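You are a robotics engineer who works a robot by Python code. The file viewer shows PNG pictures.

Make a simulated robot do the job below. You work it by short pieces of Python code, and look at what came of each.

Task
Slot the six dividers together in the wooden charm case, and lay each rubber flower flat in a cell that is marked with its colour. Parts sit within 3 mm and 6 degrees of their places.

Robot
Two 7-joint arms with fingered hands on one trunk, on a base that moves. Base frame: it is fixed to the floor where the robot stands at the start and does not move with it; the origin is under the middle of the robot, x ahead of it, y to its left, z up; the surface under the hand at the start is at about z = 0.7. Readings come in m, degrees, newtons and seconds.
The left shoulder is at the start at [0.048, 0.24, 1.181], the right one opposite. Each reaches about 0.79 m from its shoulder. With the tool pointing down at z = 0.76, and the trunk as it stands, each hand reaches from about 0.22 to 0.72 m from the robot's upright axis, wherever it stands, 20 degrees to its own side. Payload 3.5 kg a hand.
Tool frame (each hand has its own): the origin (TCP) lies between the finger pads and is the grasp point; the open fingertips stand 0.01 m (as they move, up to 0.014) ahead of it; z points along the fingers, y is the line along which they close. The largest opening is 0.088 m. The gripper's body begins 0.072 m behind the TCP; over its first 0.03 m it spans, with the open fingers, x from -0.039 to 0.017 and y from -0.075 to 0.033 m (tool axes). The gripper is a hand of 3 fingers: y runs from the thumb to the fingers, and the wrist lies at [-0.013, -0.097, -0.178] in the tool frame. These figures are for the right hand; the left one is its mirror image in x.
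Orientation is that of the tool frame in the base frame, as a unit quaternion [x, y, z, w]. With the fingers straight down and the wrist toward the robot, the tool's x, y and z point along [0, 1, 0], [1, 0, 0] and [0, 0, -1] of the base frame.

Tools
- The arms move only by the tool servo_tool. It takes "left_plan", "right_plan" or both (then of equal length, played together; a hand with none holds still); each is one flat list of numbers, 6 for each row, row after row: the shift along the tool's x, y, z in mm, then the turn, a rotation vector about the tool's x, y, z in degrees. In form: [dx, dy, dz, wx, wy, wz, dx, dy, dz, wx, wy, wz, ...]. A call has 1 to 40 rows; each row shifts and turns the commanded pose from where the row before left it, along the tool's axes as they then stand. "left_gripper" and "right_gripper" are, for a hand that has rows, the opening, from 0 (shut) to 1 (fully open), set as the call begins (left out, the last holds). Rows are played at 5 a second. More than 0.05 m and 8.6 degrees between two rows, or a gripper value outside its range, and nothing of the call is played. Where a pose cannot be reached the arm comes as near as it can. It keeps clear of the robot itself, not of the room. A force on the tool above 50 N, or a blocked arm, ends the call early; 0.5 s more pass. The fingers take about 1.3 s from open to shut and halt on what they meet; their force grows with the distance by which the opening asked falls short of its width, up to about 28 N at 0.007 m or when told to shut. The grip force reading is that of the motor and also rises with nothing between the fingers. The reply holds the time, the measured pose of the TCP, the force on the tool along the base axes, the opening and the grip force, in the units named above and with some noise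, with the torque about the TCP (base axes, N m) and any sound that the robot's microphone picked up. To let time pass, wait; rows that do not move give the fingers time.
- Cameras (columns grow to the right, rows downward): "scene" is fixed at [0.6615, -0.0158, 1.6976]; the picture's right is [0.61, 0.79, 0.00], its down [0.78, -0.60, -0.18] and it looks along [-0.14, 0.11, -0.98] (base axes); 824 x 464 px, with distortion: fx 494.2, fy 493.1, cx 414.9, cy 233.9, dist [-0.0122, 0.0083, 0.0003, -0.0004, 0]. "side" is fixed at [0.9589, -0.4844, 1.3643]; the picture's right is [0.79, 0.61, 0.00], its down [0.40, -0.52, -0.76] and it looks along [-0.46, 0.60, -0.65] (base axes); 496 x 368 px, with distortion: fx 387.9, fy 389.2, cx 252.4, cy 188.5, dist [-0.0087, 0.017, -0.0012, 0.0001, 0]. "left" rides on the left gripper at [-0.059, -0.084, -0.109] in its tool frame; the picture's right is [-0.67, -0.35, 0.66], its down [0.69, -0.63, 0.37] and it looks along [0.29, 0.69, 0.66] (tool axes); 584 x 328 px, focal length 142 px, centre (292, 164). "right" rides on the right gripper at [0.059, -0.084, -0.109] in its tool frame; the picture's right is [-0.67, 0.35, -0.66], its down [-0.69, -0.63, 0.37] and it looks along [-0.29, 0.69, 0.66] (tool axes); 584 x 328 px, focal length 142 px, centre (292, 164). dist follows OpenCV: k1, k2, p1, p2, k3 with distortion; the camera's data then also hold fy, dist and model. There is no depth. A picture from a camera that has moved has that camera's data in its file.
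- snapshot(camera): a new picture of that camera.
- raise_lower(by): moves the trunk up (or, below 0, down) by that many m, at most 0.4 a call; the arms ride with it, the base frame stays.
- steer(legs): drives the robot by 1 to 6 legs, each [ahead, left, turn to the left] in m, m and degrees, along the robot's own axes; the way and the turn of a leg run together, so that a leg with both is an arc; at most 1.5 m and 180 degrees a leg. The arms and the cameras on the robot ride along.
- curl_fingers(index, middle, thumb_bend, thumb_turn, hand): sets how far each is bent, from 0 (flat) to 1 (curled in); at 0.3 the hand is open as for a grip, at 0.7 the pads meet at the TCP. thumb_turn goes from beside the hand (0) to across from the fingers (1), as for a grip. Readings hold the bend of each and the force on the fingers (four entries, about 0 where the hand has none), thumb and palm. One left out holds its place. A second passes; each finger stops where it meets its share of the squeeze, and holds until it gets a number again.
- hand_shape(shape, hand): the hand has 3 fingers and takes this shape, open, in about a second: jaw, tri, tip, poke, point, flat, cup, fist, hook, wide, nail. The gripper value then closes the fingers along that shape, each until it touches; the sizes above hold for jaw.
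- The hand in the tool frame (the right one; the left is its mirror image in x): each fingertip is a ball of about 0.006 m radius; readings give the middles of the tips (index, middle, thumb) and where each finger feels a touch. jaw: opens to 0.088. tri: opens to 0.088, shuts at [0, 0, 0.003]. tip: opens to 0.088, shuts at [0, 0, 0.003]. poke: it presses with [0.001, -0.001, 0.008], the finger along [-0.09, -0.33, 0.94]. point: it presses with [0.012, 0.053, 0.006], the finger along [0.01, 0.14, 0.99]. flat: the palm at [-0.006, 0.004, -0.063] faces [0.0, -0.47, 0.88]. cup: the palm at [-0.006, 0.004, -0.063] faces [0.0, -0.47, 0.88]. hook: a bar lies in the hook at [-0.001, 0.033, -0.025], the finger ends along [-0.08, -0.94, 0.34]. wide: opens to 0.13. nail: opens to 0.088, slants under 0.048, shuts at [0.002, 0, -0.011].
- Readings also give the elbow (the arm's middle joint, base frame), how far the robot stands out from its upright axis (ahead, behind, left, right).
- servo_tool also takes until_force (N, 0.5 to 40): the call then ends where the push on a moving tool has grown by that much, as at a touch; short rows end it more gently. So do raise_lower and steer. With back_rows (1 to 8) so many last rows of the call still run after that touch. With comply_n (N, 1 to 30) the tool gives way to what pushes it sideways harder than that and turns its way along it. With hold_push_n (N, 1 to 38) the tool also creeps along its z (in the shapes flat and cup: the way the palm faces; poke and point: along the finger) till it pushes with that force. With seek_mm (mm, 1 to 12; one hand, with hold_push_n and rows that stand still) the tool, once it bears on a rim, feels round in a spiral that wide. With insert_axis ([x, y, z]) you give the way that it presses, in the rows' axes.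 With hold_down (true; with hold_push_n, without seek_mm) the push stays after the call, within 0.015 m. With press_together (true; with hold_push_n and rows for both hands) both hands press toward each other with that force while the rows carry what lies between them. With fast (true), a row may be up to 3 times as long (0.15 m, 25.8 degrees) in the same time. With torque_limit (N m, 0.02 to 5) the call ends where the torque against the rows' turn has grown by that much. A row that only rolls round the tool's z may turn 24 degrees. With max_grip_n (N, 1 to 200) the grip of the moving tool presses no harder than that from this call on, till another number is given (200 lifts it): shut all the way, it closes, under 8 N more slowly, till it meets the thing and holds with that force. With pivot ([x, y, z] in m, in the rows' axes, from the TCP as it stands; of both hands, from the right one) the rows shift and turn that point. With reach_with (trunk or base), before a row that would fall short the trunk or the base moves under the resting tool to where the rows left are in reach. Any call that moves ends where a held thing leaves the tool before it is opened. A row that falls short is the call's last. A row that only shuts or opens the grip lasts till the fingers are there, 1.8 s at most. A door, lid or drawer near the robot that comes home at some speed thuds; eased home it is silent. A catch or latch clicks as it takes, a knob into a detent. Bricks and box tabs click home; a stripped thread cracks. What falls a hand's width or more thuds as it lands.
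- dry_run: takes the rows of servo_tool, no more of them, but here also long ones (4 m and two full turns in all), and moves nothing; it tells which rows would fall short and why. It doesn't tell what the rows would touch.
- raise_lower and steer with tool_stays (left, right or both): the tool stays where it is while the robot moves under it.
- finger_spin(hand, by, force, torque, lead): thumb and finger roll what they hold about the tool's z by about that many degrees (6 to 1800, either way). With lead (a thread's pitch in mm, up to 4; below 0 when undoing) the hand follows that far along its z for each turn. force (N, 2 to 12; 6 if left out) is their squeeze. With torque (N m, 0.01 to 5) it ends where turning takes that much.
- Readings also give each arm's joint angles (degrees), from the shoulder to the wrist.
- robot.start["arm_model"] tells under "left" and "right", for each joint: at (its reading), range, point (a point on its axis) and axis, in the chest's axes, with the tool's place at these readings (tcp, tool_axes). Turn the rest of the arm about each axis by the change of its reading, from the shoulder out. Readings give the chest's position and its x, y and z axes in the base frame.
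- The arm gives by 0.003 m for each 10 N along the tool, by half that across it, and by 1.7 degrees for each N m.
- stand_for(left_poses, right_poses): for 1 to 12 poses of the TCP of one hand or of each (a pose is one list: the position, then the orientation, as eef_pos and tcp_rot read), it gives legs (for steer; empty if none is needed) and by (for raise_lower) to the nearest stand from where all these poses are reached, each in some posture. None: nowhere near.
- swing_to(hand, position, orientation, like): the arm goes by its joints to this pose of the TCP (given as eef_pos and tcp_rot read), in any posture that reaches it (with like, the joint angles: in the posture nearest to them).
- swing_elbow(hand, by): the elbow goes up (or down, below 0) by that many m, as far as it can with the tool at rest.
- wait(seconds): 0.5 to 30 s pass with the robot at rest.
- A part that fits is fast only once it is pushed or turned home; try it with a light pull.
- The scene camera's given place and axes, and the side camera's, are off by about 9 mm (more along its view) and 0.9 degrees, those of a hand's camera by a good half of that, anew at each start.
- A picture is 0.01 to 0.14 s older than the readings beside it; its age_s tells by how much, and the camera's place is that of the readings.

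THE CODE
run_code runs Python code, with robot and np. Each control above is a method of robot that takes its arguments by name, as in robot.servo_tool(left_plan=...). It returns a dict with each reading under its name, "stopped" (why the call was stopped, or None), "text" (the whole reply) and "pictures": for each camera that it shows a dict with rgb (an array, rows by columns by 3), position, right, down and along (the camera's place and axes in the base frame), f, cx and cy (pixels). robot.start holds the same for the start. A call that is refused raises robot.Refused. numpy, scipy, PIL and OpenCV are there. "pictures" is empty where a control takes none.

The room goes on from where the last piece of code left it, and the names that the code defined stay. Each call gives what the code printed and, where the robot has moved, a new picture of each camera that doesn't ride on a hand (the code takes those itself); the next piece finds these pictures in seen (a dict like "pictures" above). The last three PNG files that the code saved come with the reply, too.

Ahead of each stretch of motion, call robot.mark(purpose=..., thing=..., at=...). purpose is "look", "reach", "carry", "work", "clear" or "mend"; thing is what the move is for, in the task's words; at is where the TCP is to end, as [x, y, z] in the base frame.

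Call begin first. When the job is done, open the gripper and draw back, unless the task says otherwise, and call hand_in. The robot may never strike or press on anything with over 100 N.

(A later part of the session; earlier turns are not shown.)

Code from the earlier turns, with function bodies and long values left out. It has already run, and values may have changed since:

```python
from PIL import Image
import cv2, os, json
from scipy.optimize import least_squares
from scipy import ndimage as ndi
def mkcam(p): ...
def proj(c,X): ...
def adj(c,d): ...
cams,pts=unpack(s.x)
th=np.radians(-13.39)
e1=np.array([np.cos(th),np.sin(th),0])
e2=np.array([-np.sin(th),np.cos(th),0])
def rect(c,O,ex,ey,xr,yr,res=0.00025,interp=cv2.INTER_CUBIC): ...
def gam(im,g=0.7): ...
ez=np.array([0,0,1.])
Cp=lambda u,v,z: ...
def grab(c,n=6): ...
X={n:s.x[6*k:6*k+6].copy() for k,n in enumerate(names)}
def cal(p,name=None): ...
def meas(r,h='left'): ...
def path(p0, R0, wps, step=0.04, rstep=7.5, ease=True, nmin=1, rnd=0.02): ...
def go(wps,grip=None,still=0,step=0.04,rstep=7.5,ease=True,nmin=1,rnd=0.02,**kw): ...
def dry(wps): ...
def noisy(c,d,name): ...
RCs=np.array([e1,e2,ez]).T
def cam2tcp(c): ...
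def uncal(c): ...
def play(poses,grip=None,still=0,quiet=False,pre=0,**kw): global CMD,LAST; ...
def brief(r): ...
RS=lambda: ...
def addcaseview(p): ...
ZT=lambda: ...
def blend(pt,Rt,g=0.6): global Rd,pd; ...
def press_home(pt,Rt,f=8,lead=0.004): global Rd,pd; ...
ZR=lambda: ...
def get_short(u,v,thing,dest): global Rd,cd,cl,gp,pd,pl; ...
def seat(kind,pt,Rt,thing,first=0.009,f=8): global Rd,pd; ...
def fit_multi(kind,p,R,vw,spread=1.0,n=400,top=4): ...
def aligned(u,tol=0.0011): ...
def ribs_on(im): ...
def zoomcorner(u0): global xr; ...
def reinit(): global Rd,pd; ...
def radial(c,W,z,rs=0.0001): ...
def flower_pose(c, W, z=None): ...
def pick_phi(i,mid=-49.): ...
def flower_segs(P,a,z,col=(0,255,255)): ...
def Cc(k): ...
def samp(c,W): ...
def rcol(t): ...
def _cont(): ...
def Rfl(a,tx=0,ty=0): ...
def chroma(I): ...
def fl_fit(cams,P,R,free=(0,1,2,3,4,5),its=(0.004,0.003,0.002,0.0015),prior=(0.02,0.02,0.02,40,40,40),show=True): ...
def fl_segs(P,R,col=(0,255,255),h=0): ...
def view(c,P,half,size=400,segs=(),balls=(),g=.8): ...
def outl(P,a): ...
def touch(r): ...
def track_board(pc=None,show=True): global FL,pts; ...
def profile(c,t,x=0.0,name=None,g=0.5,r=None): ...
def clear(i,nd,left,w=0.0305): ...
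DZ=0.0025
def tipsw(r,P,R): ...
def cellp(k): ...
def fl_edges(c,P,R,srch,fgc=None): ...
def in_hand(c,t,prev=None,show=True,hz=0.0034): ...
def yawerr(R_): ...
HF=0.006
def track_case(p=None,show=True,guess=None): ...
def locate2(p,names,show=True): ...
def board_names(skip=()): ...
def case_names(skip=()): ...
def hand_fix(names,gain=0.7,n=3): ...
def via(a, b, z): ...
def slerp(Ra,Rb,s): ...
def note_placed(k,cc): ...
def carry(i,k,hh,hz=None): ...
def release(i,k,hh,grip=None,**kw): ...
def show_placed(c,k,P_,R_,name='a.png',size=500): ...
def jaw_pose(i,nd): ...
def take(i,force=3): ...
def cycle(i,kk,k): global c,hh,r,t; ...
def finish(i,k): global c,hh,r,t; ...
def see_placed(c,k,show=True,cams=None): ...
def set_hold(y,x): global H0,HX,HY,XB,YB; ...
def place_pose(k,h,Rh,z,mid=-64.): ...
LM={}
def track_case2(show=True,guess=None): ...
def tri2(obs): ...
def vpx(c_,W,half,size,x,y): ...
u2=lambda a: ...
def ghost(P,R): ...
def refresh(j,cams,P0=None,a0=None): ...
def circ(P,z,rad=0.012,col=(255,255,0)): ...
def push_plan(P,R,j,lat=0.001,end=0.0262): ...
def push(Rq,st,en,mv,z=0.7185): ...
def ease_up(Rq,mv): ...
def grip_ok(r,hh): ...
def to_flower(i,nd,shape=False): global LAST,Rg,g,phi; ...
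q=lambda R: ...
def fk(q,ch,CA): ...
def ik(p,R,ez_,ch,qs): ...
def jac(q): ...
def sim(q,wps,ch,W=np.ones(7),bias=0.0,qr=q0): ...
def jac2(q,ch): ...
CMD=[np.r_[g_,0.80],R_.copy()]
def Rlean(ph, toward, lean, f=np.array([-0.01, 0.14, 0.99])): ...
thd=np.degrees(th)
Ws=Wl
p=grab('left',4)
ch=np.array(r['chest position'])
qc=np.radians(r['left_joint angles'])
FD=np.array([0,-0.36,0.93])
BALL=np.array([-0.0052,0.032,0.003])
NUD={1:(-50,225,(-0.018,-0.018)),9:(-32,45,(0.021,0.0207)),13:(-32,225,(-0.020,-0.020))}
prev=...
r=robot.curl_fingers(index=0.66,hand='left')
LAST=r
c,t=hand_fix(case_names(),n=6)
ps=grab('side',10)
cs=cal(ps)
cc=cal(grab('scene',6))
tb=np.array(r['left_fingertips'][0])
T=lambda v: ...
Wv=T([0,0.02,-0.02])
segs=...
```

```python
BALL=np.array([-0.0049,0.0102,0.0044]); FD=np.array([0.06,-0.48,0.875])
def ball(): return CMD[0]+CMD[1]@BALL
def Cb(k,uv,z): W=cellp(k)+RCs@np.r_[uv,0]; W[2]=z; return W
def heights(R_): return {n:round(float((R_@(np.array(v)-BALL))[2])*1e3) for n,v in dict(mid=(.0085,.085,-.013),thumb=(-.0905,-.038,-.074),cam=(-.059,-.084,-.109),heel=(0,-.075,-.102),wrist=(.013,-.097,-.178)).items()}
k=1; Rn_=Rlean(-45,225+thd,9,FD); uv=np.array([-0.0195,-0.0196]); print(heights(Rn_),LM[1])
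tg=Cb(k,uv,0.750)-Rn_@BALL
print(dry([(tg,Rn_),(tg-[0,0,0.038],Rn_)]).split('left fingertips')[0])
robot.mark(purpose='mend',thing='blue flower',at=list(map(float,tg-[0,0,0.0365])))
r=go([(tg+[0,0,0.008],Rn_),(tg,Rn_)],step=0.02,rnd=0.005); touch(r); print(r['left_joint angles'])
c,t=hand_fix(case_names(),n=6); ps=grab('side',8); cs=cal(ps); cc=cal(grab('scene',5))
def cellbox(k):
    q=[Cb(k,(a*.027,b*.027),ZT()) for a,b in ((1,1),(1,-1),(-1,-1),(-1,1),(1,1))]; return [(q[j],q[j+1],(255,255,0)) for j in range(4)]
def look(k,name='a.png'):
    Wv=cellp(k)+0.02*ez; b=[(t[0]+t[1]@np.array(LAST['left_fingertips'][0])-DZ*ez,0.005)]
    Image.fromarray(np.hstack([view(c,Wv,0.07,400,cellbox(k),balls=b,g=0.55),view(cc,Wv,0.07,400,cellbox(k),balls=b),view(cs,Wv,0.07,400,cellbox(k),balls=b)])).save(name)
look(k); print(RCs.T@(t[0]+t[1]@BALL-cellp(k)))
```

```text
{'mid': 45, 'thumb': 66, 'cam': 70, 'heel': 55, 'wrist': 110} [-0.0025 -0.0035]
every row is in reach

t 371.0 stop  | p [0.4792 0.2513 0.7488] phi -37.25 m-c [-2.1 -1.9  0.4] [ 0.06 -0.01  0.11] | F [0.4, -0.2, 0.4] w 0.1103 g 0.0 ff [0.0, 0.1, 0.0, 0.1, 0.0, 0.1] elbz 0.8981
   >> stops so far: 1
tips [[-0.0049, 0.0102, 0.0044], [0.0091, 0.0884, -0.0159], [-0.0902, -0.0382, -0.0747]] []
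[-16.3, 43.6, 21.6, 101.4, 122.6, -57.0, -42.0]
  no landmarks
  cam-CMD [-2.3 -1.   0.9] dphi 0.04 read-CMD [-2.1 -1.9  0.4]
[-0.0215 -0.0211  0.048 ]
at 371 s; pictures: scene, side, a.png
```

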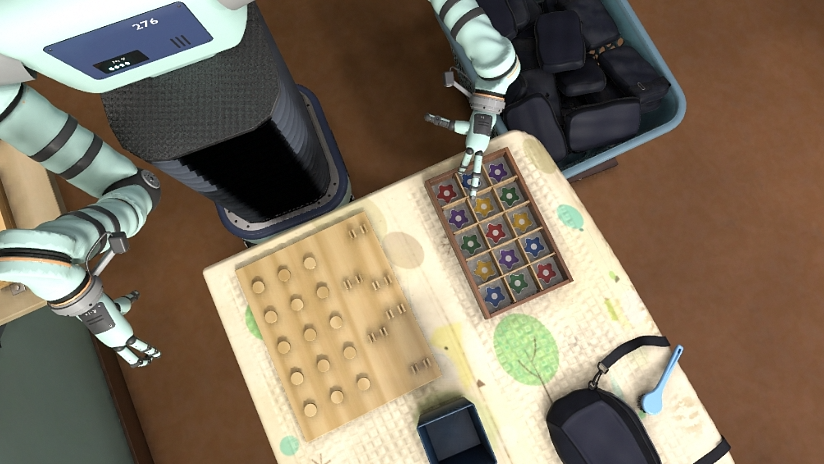

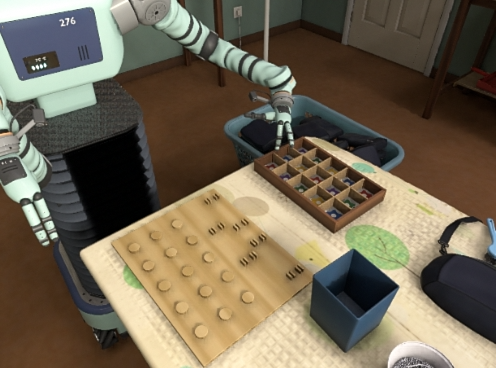

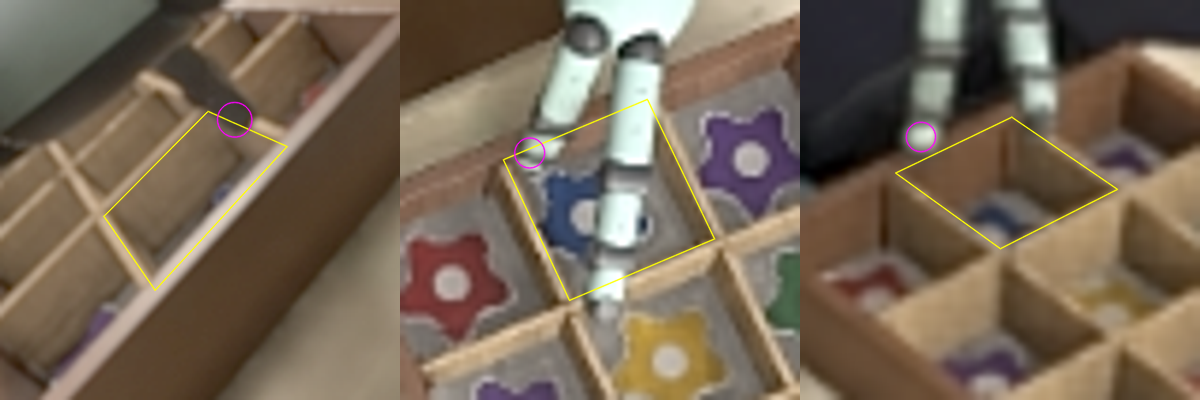

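```python
def grid_fix(p,gain=0.8,name=None):
    c0=mkcam(p); d=np.zeros(6); z=ZT()
    S=[(np.array([u,v]),np.array([1,0.])) for u in (-.0855,-.0285,.0285,.0855) for v in np.arange(-.078,.079,.004) if min(abs(v-.0285),abs(v+.0285))>.006]
    S+=[(np.array([u,v]),np.array([0,1.])) for v in (-.0285,.0285) for u in np.arange(-.134,.135,.004) if min(abs(u-q_) for q_ in (-.0855,-.0285,.0285,.0855))>.006]
    Wp=np.array([Cp(a[0],a[1],z) for a,_ in S]); Nn=np.array([n[0]*e1+n[1]*e2 for _,n in S])
    for sr in (0.004,0.002):
        c=adj(noisy(c0,d,'left'),X['left']); s=np.arange(-sr-.004,sr+.004,0.0001); ob=[]
        fr=((Wp-c['t'])@c['R'][:,2]>0.03)&(np.linalg.norm(Wp-c['t'],axis=1)<0.22); uv=proj(c,Wp); fr&=(uv[:,0]>3)&(uv[:,0]<580)&(uv[:,1]>3)&(uv[:,1]<324)
        for j in np.where(fr)[0]:
            pxs=np.linalg.norm(np.diff(proj(c,np.array([Wp[j]-Nn[j]*.0015,Wp[j]+Nn[j]*.0015])),axis=0))
            if pxs<1.3: continue
            I=samp(c,(Wp[j]+s[:,None]*Nn[j])[None])[0]; g=I.mean(1); ok=np.abs(s)<=sr
            gs=ndi.uniform_filter1d(g,25); i=np.argmax(np.where(ok,gs,0))
            if not(ok[i-1] and ok[i+1]): continue
            l=g[max(i-38,0):i-20].min(); r_=g[i+20:i+39].min(); pk=g[i-8:i+9].max()
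            if pk-max(l,r_)<18 or I[i,0]-I[i,2]<25: continue
            a=i-np.argmax(g[i::-1]<(pk+l)/2); b=i+np.argmax(g[i:]<(pk+r_)/2)
            if not 20<=b-a<=52: continue
            ob.append((j,proj(c,Wp[j]+s[(a+b)//2]*Nn[j])[0]))
        if len(ob)<6: print('grid: few',len(ob)); break
        J=np.array([j for j,_ in ob]); Q=np.array([q_ for _,q_ in ob]); Tn=np.cross(ez,Nn[J])
        def rs(d):
            cq=adj(noisy(c0,d,'left'),X['left']); u=proj(cq,Wp[J]); tt=proj(cq,Wp[J]+1e-4*Tn)-u; tt/=np.linalg.norm(tt,axis=1)[:,None]
            return np.r_[((u-Q)[:,0]*tt[:,1]-(u-Q)[:,1]*tt[:,0])/0.5,d[:3]/np.radians(0.1),d[3:]/0.0012]
        so=least_squares(rs,d,loss='soft_l1',x_scale=.001); d=so.x
    c=adj(noisy(c0,d,'left'),X['left']); t=cam2tcp(uncal(c)); e=t[0]-CMD[0]
    print('  grid',len(ob),np.round(d[3:]*1e3,1),'cam-CMD',np.round(e*1e3,1),'read-CMD',np.round((meas(LAST)[0]-CMD[0])*1e3,1))
    CMD[0]=CMD[0]+gain*e
    if name:
        im=np.ascontiguousarray(gam(rect(c,Cp(0,0,z),e1,e2,(-.16,.16),(-.1,.1),0.0003),0.6))
        for j,_ in ob: cv2.circle(im,(int((S[j][0][0]+.16)/.0003),int((.1-S[j][0][1])/.0003)),2,(255,0,0),-1)
        Image.fromarray(im).save(name)
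    return c,t
c,t=grid_fix(grab('left',8),gain=0,name='b.png'); look(k); print(RCs.T@(t[0]+t[1]@BALL-cellp(k)))
```

```text
grid 17 [ 0.2  0.8 -1.1] cam-CMD [-1.5  0.1 -0.5] read-CMD [-1.4 -1.7  0.1]
[-0.0216 -0.0203  0.0469]
at 371 s; pictures: b.png, a.png
```

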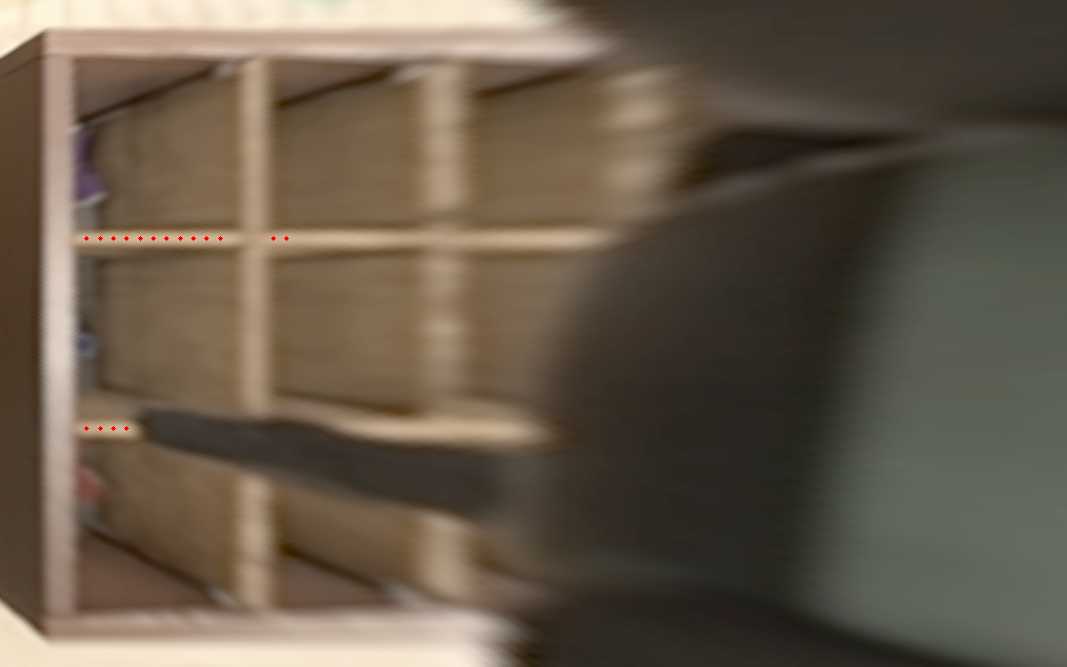

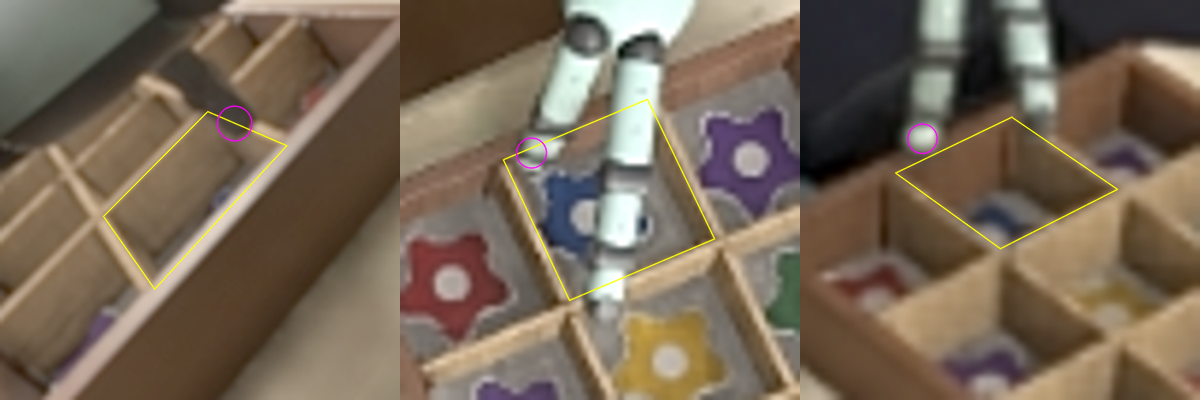

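```python
CMD[0]=CMD[0]+RCs@(np.array([-0.0216,-0.0205,0.0474])-RCs.T@(ball()-cellp(k)))
def goball(wps,**kw): return go([(W-CMD[1]@BALL,CMD[1]) for W in wps],**kw)
ZB=0.7135
r=goball([Cb(k,uv+[0.0005,0.0003],0.741),Cb(k,uv+[0.0003,0.0002],ZB)],step=0.005,rnd=0.003,ease=False,until_force=2.5); touch(r)
c,t=grid_fix(grab('left',8),gain=0); ps=grab('side',8); cs=cal(ps); cc=cal(grab('scene',5)); look(k)
pm,Rm=meas(r); print(RCs.T@(t[0]+t[1]@BALL-cellp(k)),RCs.T@(pm+Rm@BALL-cellp(k)))
```

```text
t 373.1 stop  | p [0.4816 0.253  0.7108] phi -37.39 m-c [-0.  -0.3 -1.1] [ 0.04  0.06 -0.07] | F [0.9, 0.0, -0.8] w 0.1096 g 0.6 ff [0.8, 0.1, 0.1, 0.0, 0.0, 0.0] elbz 0.8805
   >> stops so far: 1
tips [[-0.0047, 0.0103, 0.0036], [0.0091, 0.0884, -0.0159], [-0.0902, -0.0382, -0.0747]] ['left_touch: [[-0.0104, 0.0095, 0.0026], -, -]']
  grid 17 [ 0.2  1.5 -0.6] cam-CMD [ 0.6  0.6 -0.5] read-CMD [-0.  -0.3 -1.1]
[-0.0187 -0.0186  0.01  ] [-0.0191 -0.0198  0.0094]
at 373 s; pictures: scene, side, a.png
```

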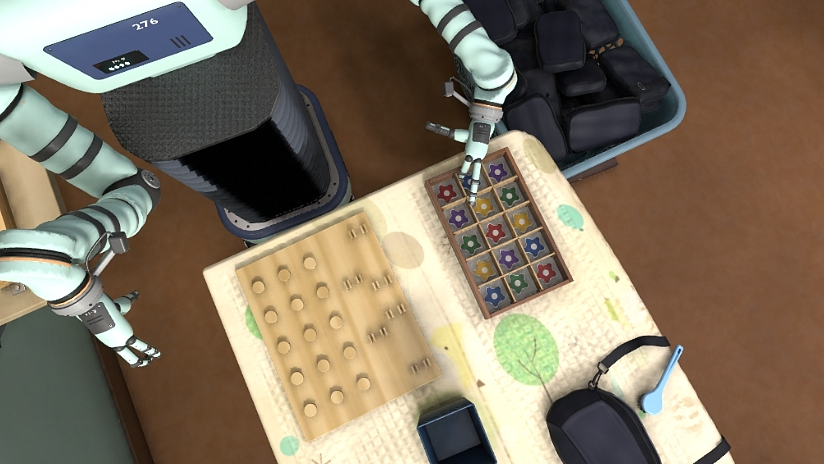

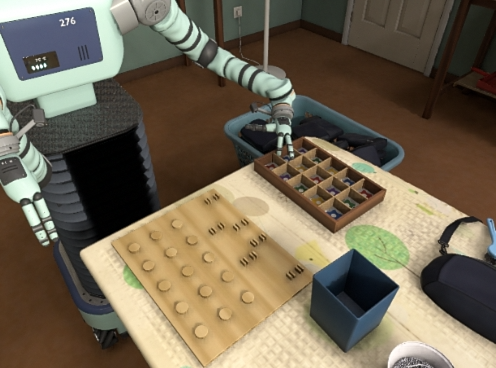

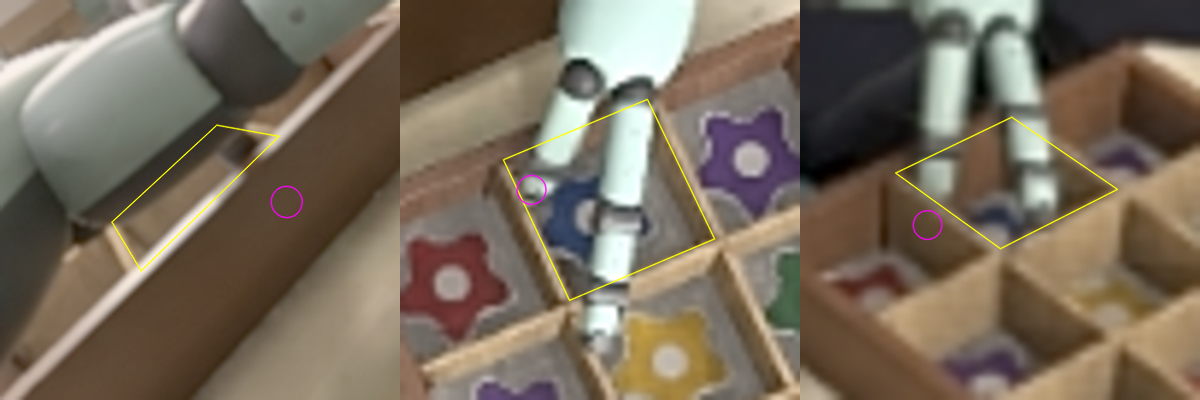

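```python
def seen(k,uv0,yaw0,n=6,cams=None):
    cc=cal(grab('scene',n))
    P_,R_=fl_fit([cc],cellp(k)+RCs@np.r_[uv0,HF],Rfl(thd-90+yaw0),its=(0.003,0.002,0.0015),prior=(.005,.005,.00005,.3,.3,15),show=False)
    d=RCs.T@(P_-cellp(k)); print('  cell',k,np.round(d[:2]*1e3,1),'yaw %.1f'%yawerr(R_),'n',len(fl_edges(cc,P_,R_,0.001)[0]))
    return cc,P_,R_
cc,P_,R_=seen(1,LM[1],3.5); im=[view(cc,P_,0.045,400,fl_segs(P_,R_))]
dv=RCs@np.array([0.0016,0.0050,0])
r=goball([ball()+dv+[0,0,0.0003]],step=0.002,ease=False,until_force=3); touch(r)
cc,P_,R_=seen(1,LM[1]*0.4,1); im.append(view(cc,P_,0.045,400,fl_segs(P_,R_))); im.append(view(cc,P_,0.045,400))
Image.fromarray(np.hstack(im)).save('a.png')
```

```text
cell 1 [-2.2 -2.8] yaw 8.4 n 35
t 374.0 stop  | p [0.484  0.2572 0.7112] phi -37.39 m-c [-0.4 -0.6 -1. ] [ 0.04  0.06 -0.07] | F [0.7, -0.4, 0.4] w 0.1109 g 0.1 ff [0.0, 0.0, 0.1, 0.0, 0.0, 0.1] elbz 0.8834
   >> stops so far: 1
tips [[-0.0045, 0.0111, 0.0036], [0.0091, 0.0884, -0.0159], [-0.0902, -0.0382, -0.0747]] []
  cell 1 [0.3 0.6] yaw 0.5 n 46
at 374 s; pictures: scene, side, a.png
```

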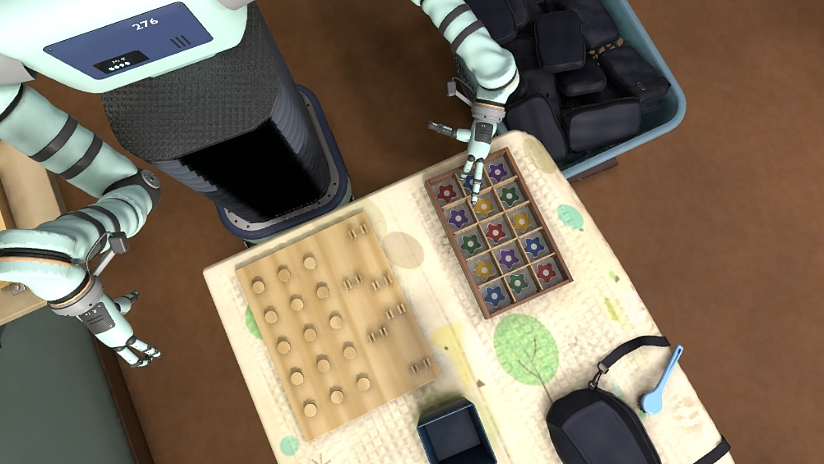

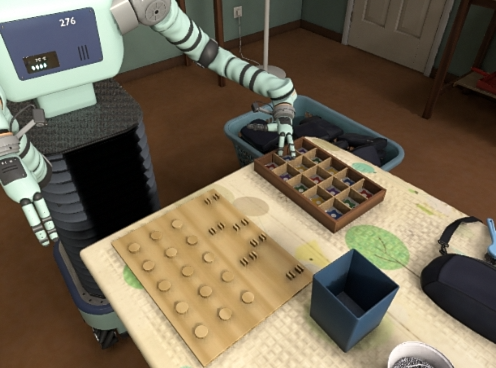

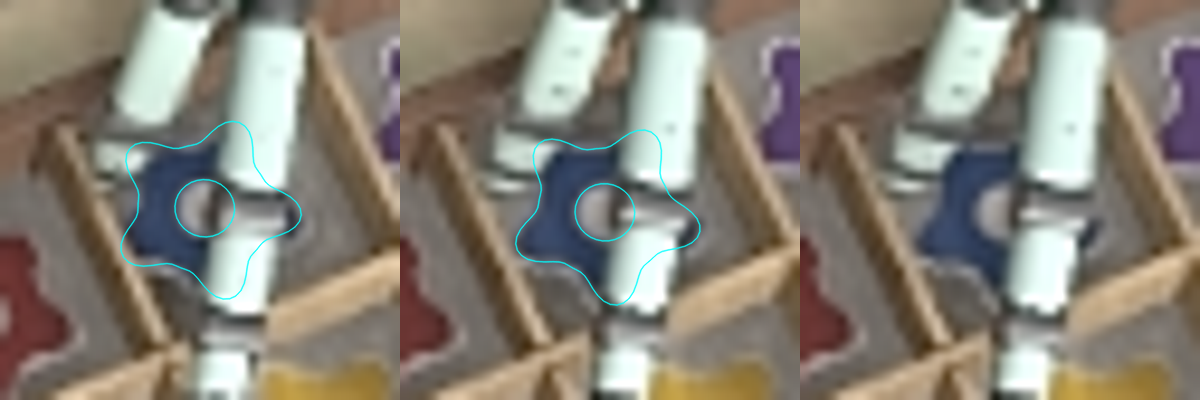

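```python
LM.pop(1); pts.pop('fc1',None)
k=13; Rn2=Rlean(-32,225+thd,9,FD); uv=np.array([-0.0205,-0.0205]); print(heights(Rn2))
b0=ball(); R0=CMD[1].copy(); back=RCs@np.array([-0.001,-0.0012,0])
tg=Cb(k,uv,0.749)-Rn2@BALL
up=[(b0+back+[0,0,0.004]-R0@BALL,R0),(np.r_[(b0+back)[:2],0.745]-R0@BALL,R0)]
w=[(np.r_[(b0+back)[:2],0.760]-R0@BALL,R0),(tg+[0,0,0.012],Rn2),(tg,Rn2)]
print(dry(up+w+[(tg-[0,0,0.038],Rn2)]).split('left fingertips')[0])
q_,el,sm=sim(np.radians(LAST['left_joint angles']),up+w+[(tg-[0,0,0.038],Rn2)],ch); print(np.round(np.degrees(q_)),el,sm)
robot.mark(purpose='mend',thing='green flower',at=list(map(float,tg-[0,0,0.036])))
poses=path(CMD[0],R0,up,step=0.009,ease=False,rnd=0.002); poses+=path(poses[-1][0],R0,w,step=0.035,rnd=0.008)
r=play(poses); touch(r); print(r['left_joint angles'])
cc=track_case2(); c,t=grid_fix(grab('left',8),gain=0,name='b.png'); ps=grab('side',8); cs=cal(ps); look(k)
pm,Rm=meas(r); print(RCs.T@(t[0]+t[1]@BALL-cellp(k)),RCs.T@(pm+Rm@BALL-cellp(k)),RCs.T@(ball()-cellp(k)))
```

```text
{'mid': 43, 'thumb': 67, 'cam': 74, 'heel': 60, 'wrist': 116}
every row is in reach

[ 27.  42.   2.  61. 102. -44. -37.] [0.2947 0.3063 0.8796] 0.0494186262368326
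t 377.2 stop  | p [0.6994 0.1945 0.7479] phi -25.12 m-c [ 0.5 -1.4  0.1] [ 0.05  0.04 -0.06] | F [0.1, 0.5, -0.7] w 0.1109 g 0.0 ff [0.1, 0.0, 0.0, 0.0, 0.0, 0.1] elbz 0.8949
   >> stops so far: 1
tips [[-0.0045, 0.0111, 0.0036], [0.0091, 0.0884, -0.0159], [-0.0902, -0.0382, -0.0747]] []
[24.9, 46.2, 1.1, 69.8, 99.0, -44.1, -26.2]
case 10 shift [-0.03  0.05] 0.011 rms mm 0.13
  cell 1 off [0.4 0.4 5.9] yaw -1.2 tilt 4.6 n 81
  grid 131 [-1.3  0.1 -1. ] cam-CMD [-0.5 -0.7 -1.8] read-CMD [ 0.5 -1.4  0.1]
[-0.0208 -0.0213  0.0443] [-0.0197 -0.0218  0.0461] [-0.0205 -0.0206  0.0461]
at 377 s; pictures: scene, side, b.png, a.png
```

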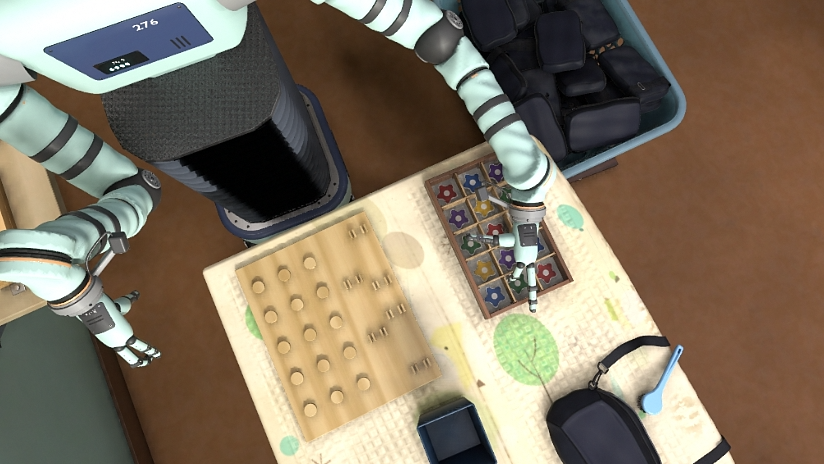

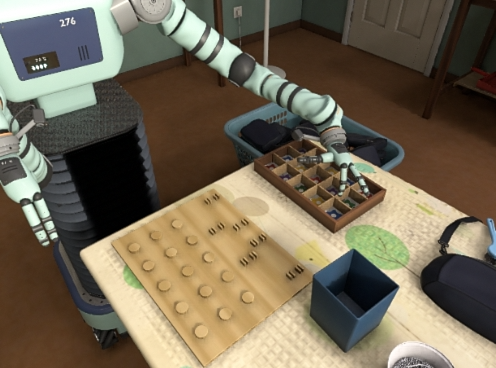

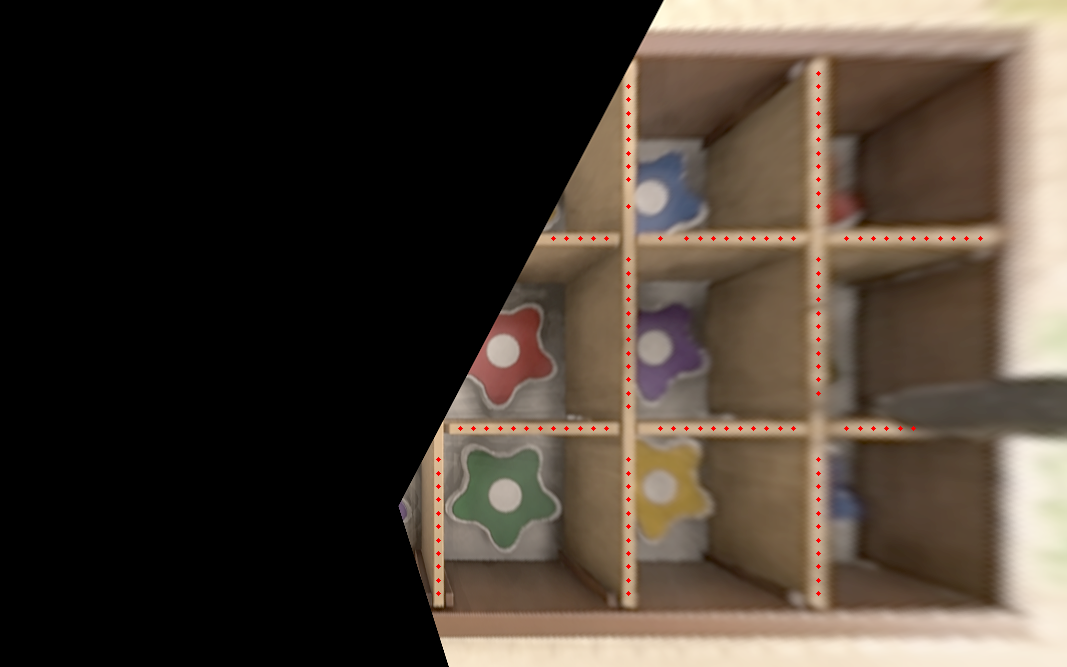

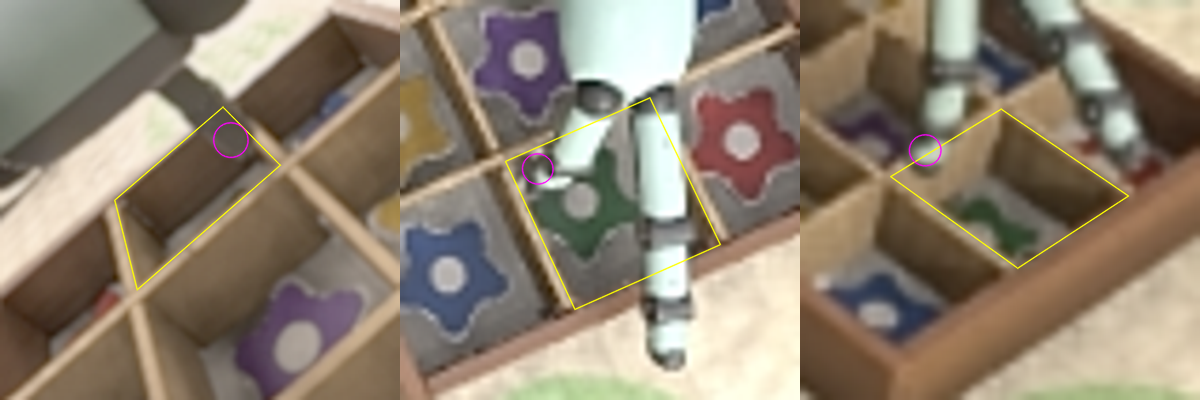

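```python
import inspect
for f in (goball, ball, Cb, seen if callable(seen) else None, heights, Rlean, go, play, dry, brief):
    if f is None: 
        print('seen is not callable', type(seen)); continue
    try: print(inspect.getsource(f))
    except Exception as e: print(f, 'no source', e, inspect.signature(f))
print(CMD, ball(), k, uv)
```

```text
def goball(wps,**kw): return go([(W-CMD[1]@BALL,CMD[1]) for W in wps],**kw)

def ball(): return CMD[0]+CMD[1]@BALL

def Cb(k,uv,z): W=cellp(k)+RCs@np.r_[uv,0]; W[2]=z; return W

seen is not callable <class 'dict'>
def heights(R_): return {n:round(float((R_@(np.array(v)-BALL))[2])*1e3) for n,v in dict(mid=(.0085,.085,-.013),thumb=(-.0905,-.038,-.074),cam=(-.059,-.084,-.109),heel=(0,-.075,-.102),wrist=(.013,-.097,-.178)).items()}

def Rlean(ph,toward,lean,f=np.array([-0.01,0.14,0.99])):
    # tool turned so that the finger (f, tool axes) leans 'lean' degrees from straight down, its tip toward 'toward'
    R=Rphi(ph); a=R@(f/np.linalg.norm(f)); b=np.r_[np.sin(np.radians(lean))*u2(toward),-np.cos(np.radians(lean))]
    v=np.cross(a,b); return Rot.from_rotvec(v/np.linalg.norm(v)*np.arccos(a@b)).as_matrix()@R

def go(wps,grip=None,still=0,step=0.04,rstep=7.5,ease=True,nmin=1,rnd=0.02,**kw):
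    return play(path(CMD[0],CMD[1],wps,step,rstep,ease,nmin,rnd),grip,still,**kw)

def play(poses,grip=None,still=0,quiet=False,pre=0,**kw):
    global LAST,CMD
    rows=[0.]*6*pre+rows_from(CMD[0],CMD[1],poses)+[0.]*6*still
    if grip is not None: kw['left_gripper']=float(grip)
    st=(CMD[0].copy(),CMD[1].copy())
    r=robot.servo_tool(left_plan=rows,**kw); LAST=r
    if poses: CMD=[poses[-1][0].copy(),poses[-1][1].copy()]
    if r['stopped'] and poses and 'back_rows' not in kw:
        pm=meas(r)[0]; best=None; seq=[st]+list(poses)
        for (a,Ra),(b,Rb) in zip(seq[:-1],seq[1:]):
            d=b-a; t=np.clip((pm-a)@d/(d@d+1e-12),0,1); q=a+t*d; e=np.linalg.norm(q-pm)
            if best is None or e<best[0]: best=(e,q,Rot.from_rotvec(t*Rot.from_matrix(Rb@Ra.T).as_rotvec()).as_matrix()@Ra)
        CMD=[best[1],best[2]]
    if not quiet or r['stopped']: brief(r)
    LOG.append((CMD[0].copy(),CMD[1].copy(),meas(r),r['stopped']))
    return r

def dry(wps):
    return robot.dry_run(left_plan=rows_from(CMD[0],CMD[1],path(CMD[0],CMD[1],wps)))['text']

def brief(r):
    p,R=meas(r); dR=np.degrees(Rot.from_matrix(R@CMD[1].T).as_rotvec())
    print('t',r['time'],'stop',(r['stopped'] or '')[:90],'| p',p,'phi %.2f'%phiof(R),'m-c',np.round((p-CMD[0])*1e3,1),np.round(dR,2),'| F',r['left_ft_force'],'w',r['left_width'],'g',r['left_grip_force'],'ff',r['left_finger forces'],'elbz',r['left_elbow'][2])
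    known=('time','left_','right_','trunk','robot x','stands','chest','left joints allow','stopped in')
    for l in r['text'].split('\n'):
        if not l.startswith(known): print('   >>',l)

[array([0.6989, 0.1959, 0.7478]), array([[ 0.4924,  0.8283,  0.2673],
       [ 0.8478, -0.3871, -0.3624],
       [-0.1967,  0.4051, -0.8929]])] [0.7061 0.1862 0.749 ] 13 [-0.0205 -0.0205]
at 377 s; pictures: none, as the robot has not moved
```

```python
def flw(k,uv0,yaw0,name='b.png'):
    global cc,cs
    cc=cal(grab('scene',4)); cs=cal(grab('side',3))
    P0=cellp(k)+RCs@np.r_[np.array(uv0)*1e-3,HF]
    P_,R_=fl_fit([cc],P0,Rfl(np.degrees(th)-90+yaw0),its=(0.003,0.002,0.0015,0.001),prior=(.01,.01,.0005,2,2,30),show=False)
    e,_=fl_edges(cc,P_,R_,0.001); d=RCs.T@(P_-cellp(k))
    print('  cell',k,'off',np.round(d*1e3,1),'yaw %.1f'%yawerr(R_),'tilt %.1f'%np.degrees(np.arccos(R_[2,2])),'n',len(e),'| ball CMD',np.round((RCs.T@(ball()-cellp(k)))*1e3,1))
    Wv=cellp(k)+0.01*ez
    Image.fromarray(np.hstack([view(cc,Wv,0.06,450),view(cc,Wv,0.06,450,fl_segs(P_,R_)),view(cs,Wv,0.08,450)])).save(name)
    return P_,R_
flw(13,(-5.1,-4.3),-1.5)
print(heights(CMD[1]))
```

```text
cell 13 off [-5.1 -4.2  6. ] yaw -0.7 tilt 0.2 n 61 | ball CMD [-20.5 -20.6  46.1]
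{'mid': 43, 'thumb': 67, 'cam': 74, 'heel': 60, 'wrist': 116}
at 377 s; pictures: b.png
```

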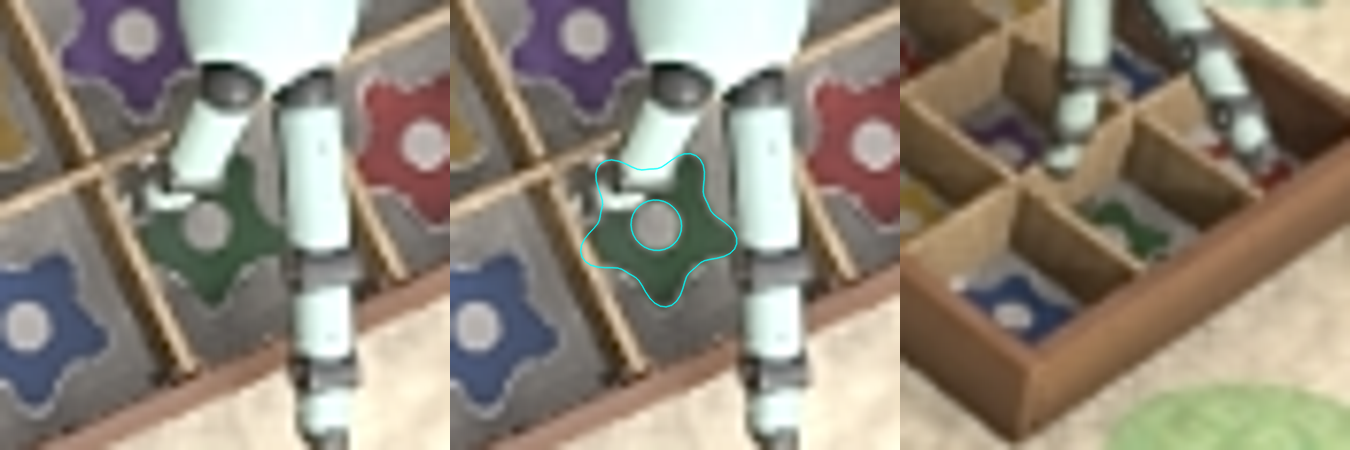

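```python
CMD[0]=CMD[0]+RCs@np.array([0.0001,-0.0008,-0.0006])
k=13; uv=np.array([-0.0205,-0.0205])
robot.mark(purpose='mend',thing='green flower',at=[float(x) for x in Cb(k,uv,ZB)-CMD[1]@BALL])
r=goball([Cb(k,uv+np.array([0.0005,0.0005]),0.741),Cb(k,uv,ZB)],step=0.005,rnd=0.003,ease=False,until_force=2.5)
flw(13,(-4.6,-3.6),-1)
print(np.round((RCs.T@(meas(LAST)[0]+meas(LAST)[1]@BALL-cellp(k)))*1e3,1))
```

```text
t 379.5 stop stopped in row 8 (left hand): the force on the tool changed by as much as was asked; the c | p [0.6993 0.1982 0.7147] phi -25.12 m-c [ 0.3  2.2 -0. ] [ 0.05  0.04 -0.06] | F [0.1, 0.0, -0.8] w 0.1089 g 0.1 ff [0.0, 0.1, 0.1, 0.0, 0.0, 0.0] elbz 0.8828
   >> stops so far: 1
  cell 13 off [-5.3 -4.5  6. ] yaw -1.9 tilt 0.7 n 44 | ball CMD [-20.5 -20.5  13. ]
[-20.7 -18.3  12.9]
at 380 s; pictures: scene, side, b.png
```

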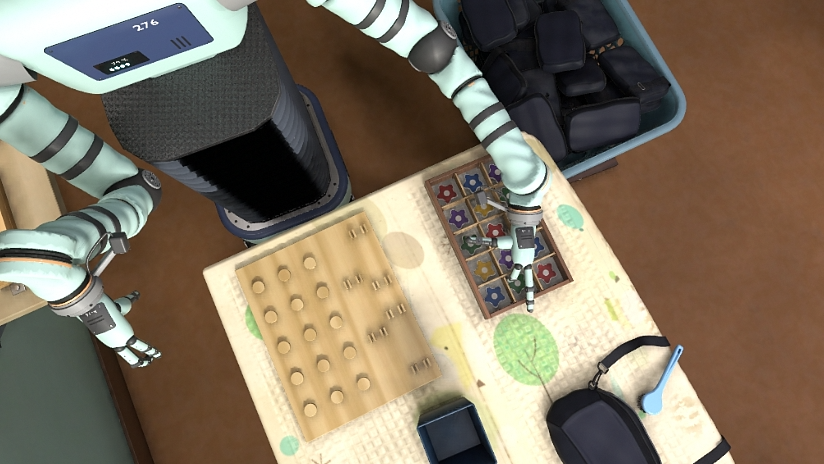

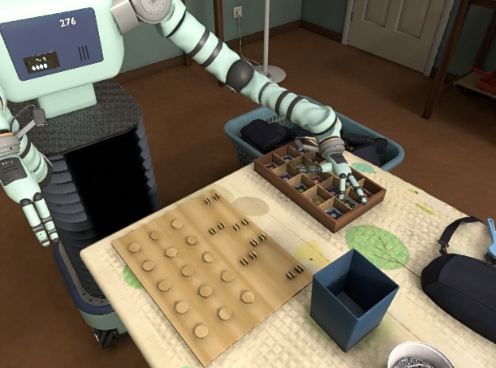

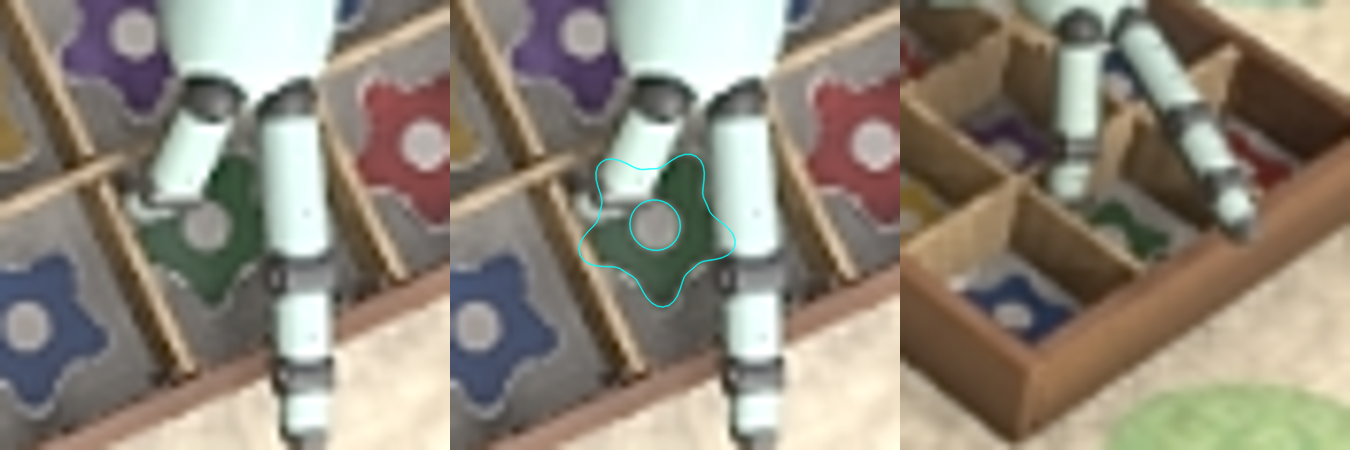

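```python
old=CMD[0].copy()
for i in range(2):
    c,t=grid_fix(grab('left',8),gain=0,name='c.png')
    print('cam ball',np.round((RCs.T@(t[0]+t[1]@BALL-cellp(k)))*1e3,1))
r=robot.snapshot(camera='left'); print([x for x in r.keys()])
print(LAST['text'])
look(k)
```

```text
grid 126 [-0.6  0.6 -0.5] cam-CMD [ 0.2  1.9 -0.3] read-CMD [ 0.3  2.2 -0. ]
cam ball [-20.7 -18.6  12.7]
  grid 126 [-0.6  0.6 -0.5] cam-CMD [ 0.2  1.9 -0.3] read-CMD [ 0.3  2.2 -0. ]
cam ball [-20.7 -18.5  12.7]
['stopped', 'text', 'taken', 'pictures']
time: 379.5
left_eef_pos: [0.6993, 0.1982, 0.7147]
left_tcp_rot: [0.833, 0.503, 0.021, 0.23]
left_ft_force: [0.1, 0.0, -0.8]
left_torque: [0.01, 0.01, 0.01]
left_width: 0.1089
left_grip_force: 0.1
left_shape: fingers
left_bend: [0.68, 0.0, 0.02, 0.0]
left_finger forces: [0.0, 0.1, 0.1, 0.0, 0.0, 0.0]
left_fingertips: [[-0.0059, 0.0096, 0.0019], [0.0091, 0.0884, -0.0159], [-0.0902, -0.0382, -0.0747]]
left_joint angles: [26.1, 42.5, 2.5, 63.5, 101.8, -44.4, -34.9]
left_elbow: [0.2938, 0.3072, 0.8828]
right_eef_pos: [0.4102, -0.3469, 0.9038]
right_tcp_rot: [0.797, 0.604, -0.007, -0.009]
right_ft_force: [0.5, -0.1, 0.2]
right_torque: [-0.02, -0.01, -0.03]
right_width: 0.0879
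right_grip_force: 0.1
right_shape: jaw
right_bend: [0.3, 0.3, 0.3, 0.97]
right_finger forces: [0.1, 0.0, 0.0, 0.0, 0.0, 0.0]
right_fingertips: [[0.0049, 0.049, 0.0009], [-0.0089, 0.0501, 0.0034], [0.0003, -0.0498, 0.0001]]
right_joint angles: [41.0, -12.0, 7.5, 129.5, 55.4, -163.5, 66.1]
right_elbow: [0.1795, -0.265, 0.843]
left joints allow a turn about the tool's z of: [40.0, -10.0]
trunk travel left (down, up): [-0.177, 0.277]
robot x, y, heading: [-0.0039, -0.0558, -15.6]
stands out: [0.694, 0.264, 0.571, 0.312]
chest position: [0.0306, -0.0637, 1.0973]
chest axes: [[0.9421, -0.2654, -0.205], [0.2708, 0.9626, -0.0015], [0.1978, -0.0541, 0.9788]]
stops so far: 1
stopped in row 8 (left hand): the force on the tool changed by as much as was asked; the commanded pose now lies on the row's line, as far along as the tool got
at 380 s; pictures: c.png, a.png
```

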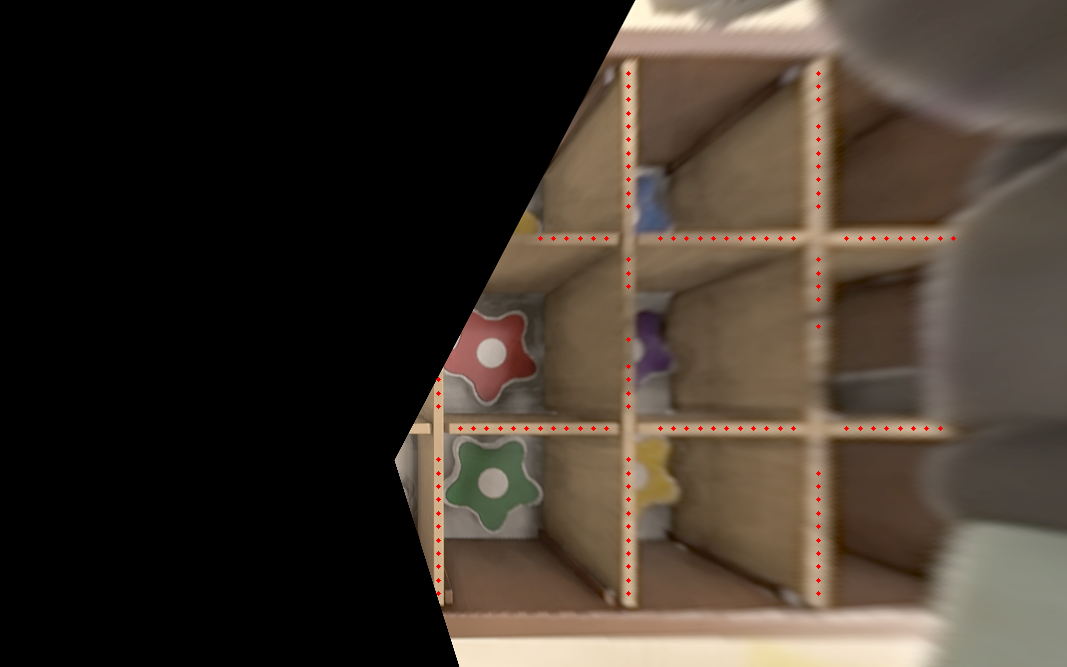

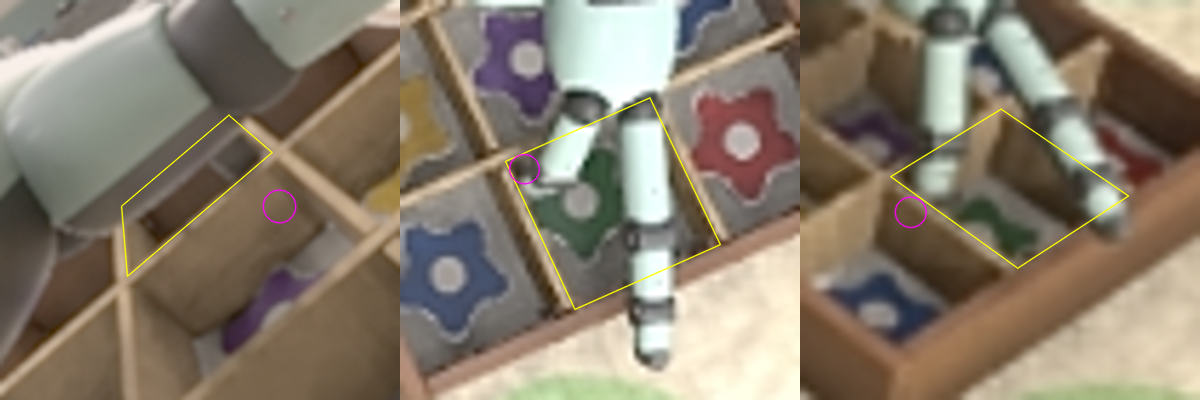

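```python
CMD[0]=CMD[0]+np.array([0.0002,0.0019,-0.0002])
uv=np.array([-0.0208,-0.0212])
r=goball([Cb(k,uv,0.7160),Cb(k,uv,ZB)],step=0.002,rnd=0.001,ease=False,until_force=2.5)
flw(13,(-4.6,-3.6),-1)
def realball():
    global c,t
    c,t=grid_fix(grab('left',6),gain=0)
    a=RCs.T@(t[0]+t[1]@BALL-cellp(k)); b=RCs.T@(meas(LAST)[0]+meas(LAST)[1]@BALL-cellp(k))
    print('cam ball',np.round(a*1e3,1),'read',np.round(b*1e3,1),'tip',LAST['left_fingertips'][0],LAST['left_bend'])
realball()
```

```text
t 380.6 stop  | p [0.699  0.1953 0.7136] phi -25.12 m-c [ 0.5 -0.1  1.3] [ 0.05  0.04 -0.06] | F [0.7, 1.3, 0.5] w 0.1105 g 0.6 ff [1.7, 0.0, 0.0, 0.1, 0.0, 0.0] elbz 0.882
   >> stops so far: 1
  cell 13 off [-5.3 -5.3  6. ] yaw -1.9 tilt 0.6 n 51 | ball CMD [-20.8 -21.2  10.6]
  grid 120 [-0.8  3.3  0.1] cam-CMD [-1.2  2.3  1.4] read-CMD [ 0.5 -0.1  1.3]
cam ball [-22.4 -19.2  12. ] read [-20.3 -21.1  11.8] tip [-0.0048, 0.009, 0.0041] [0.66, 0.0, 0.02, 0.0]
at 381 s; pictures: scene, side, b.png
```

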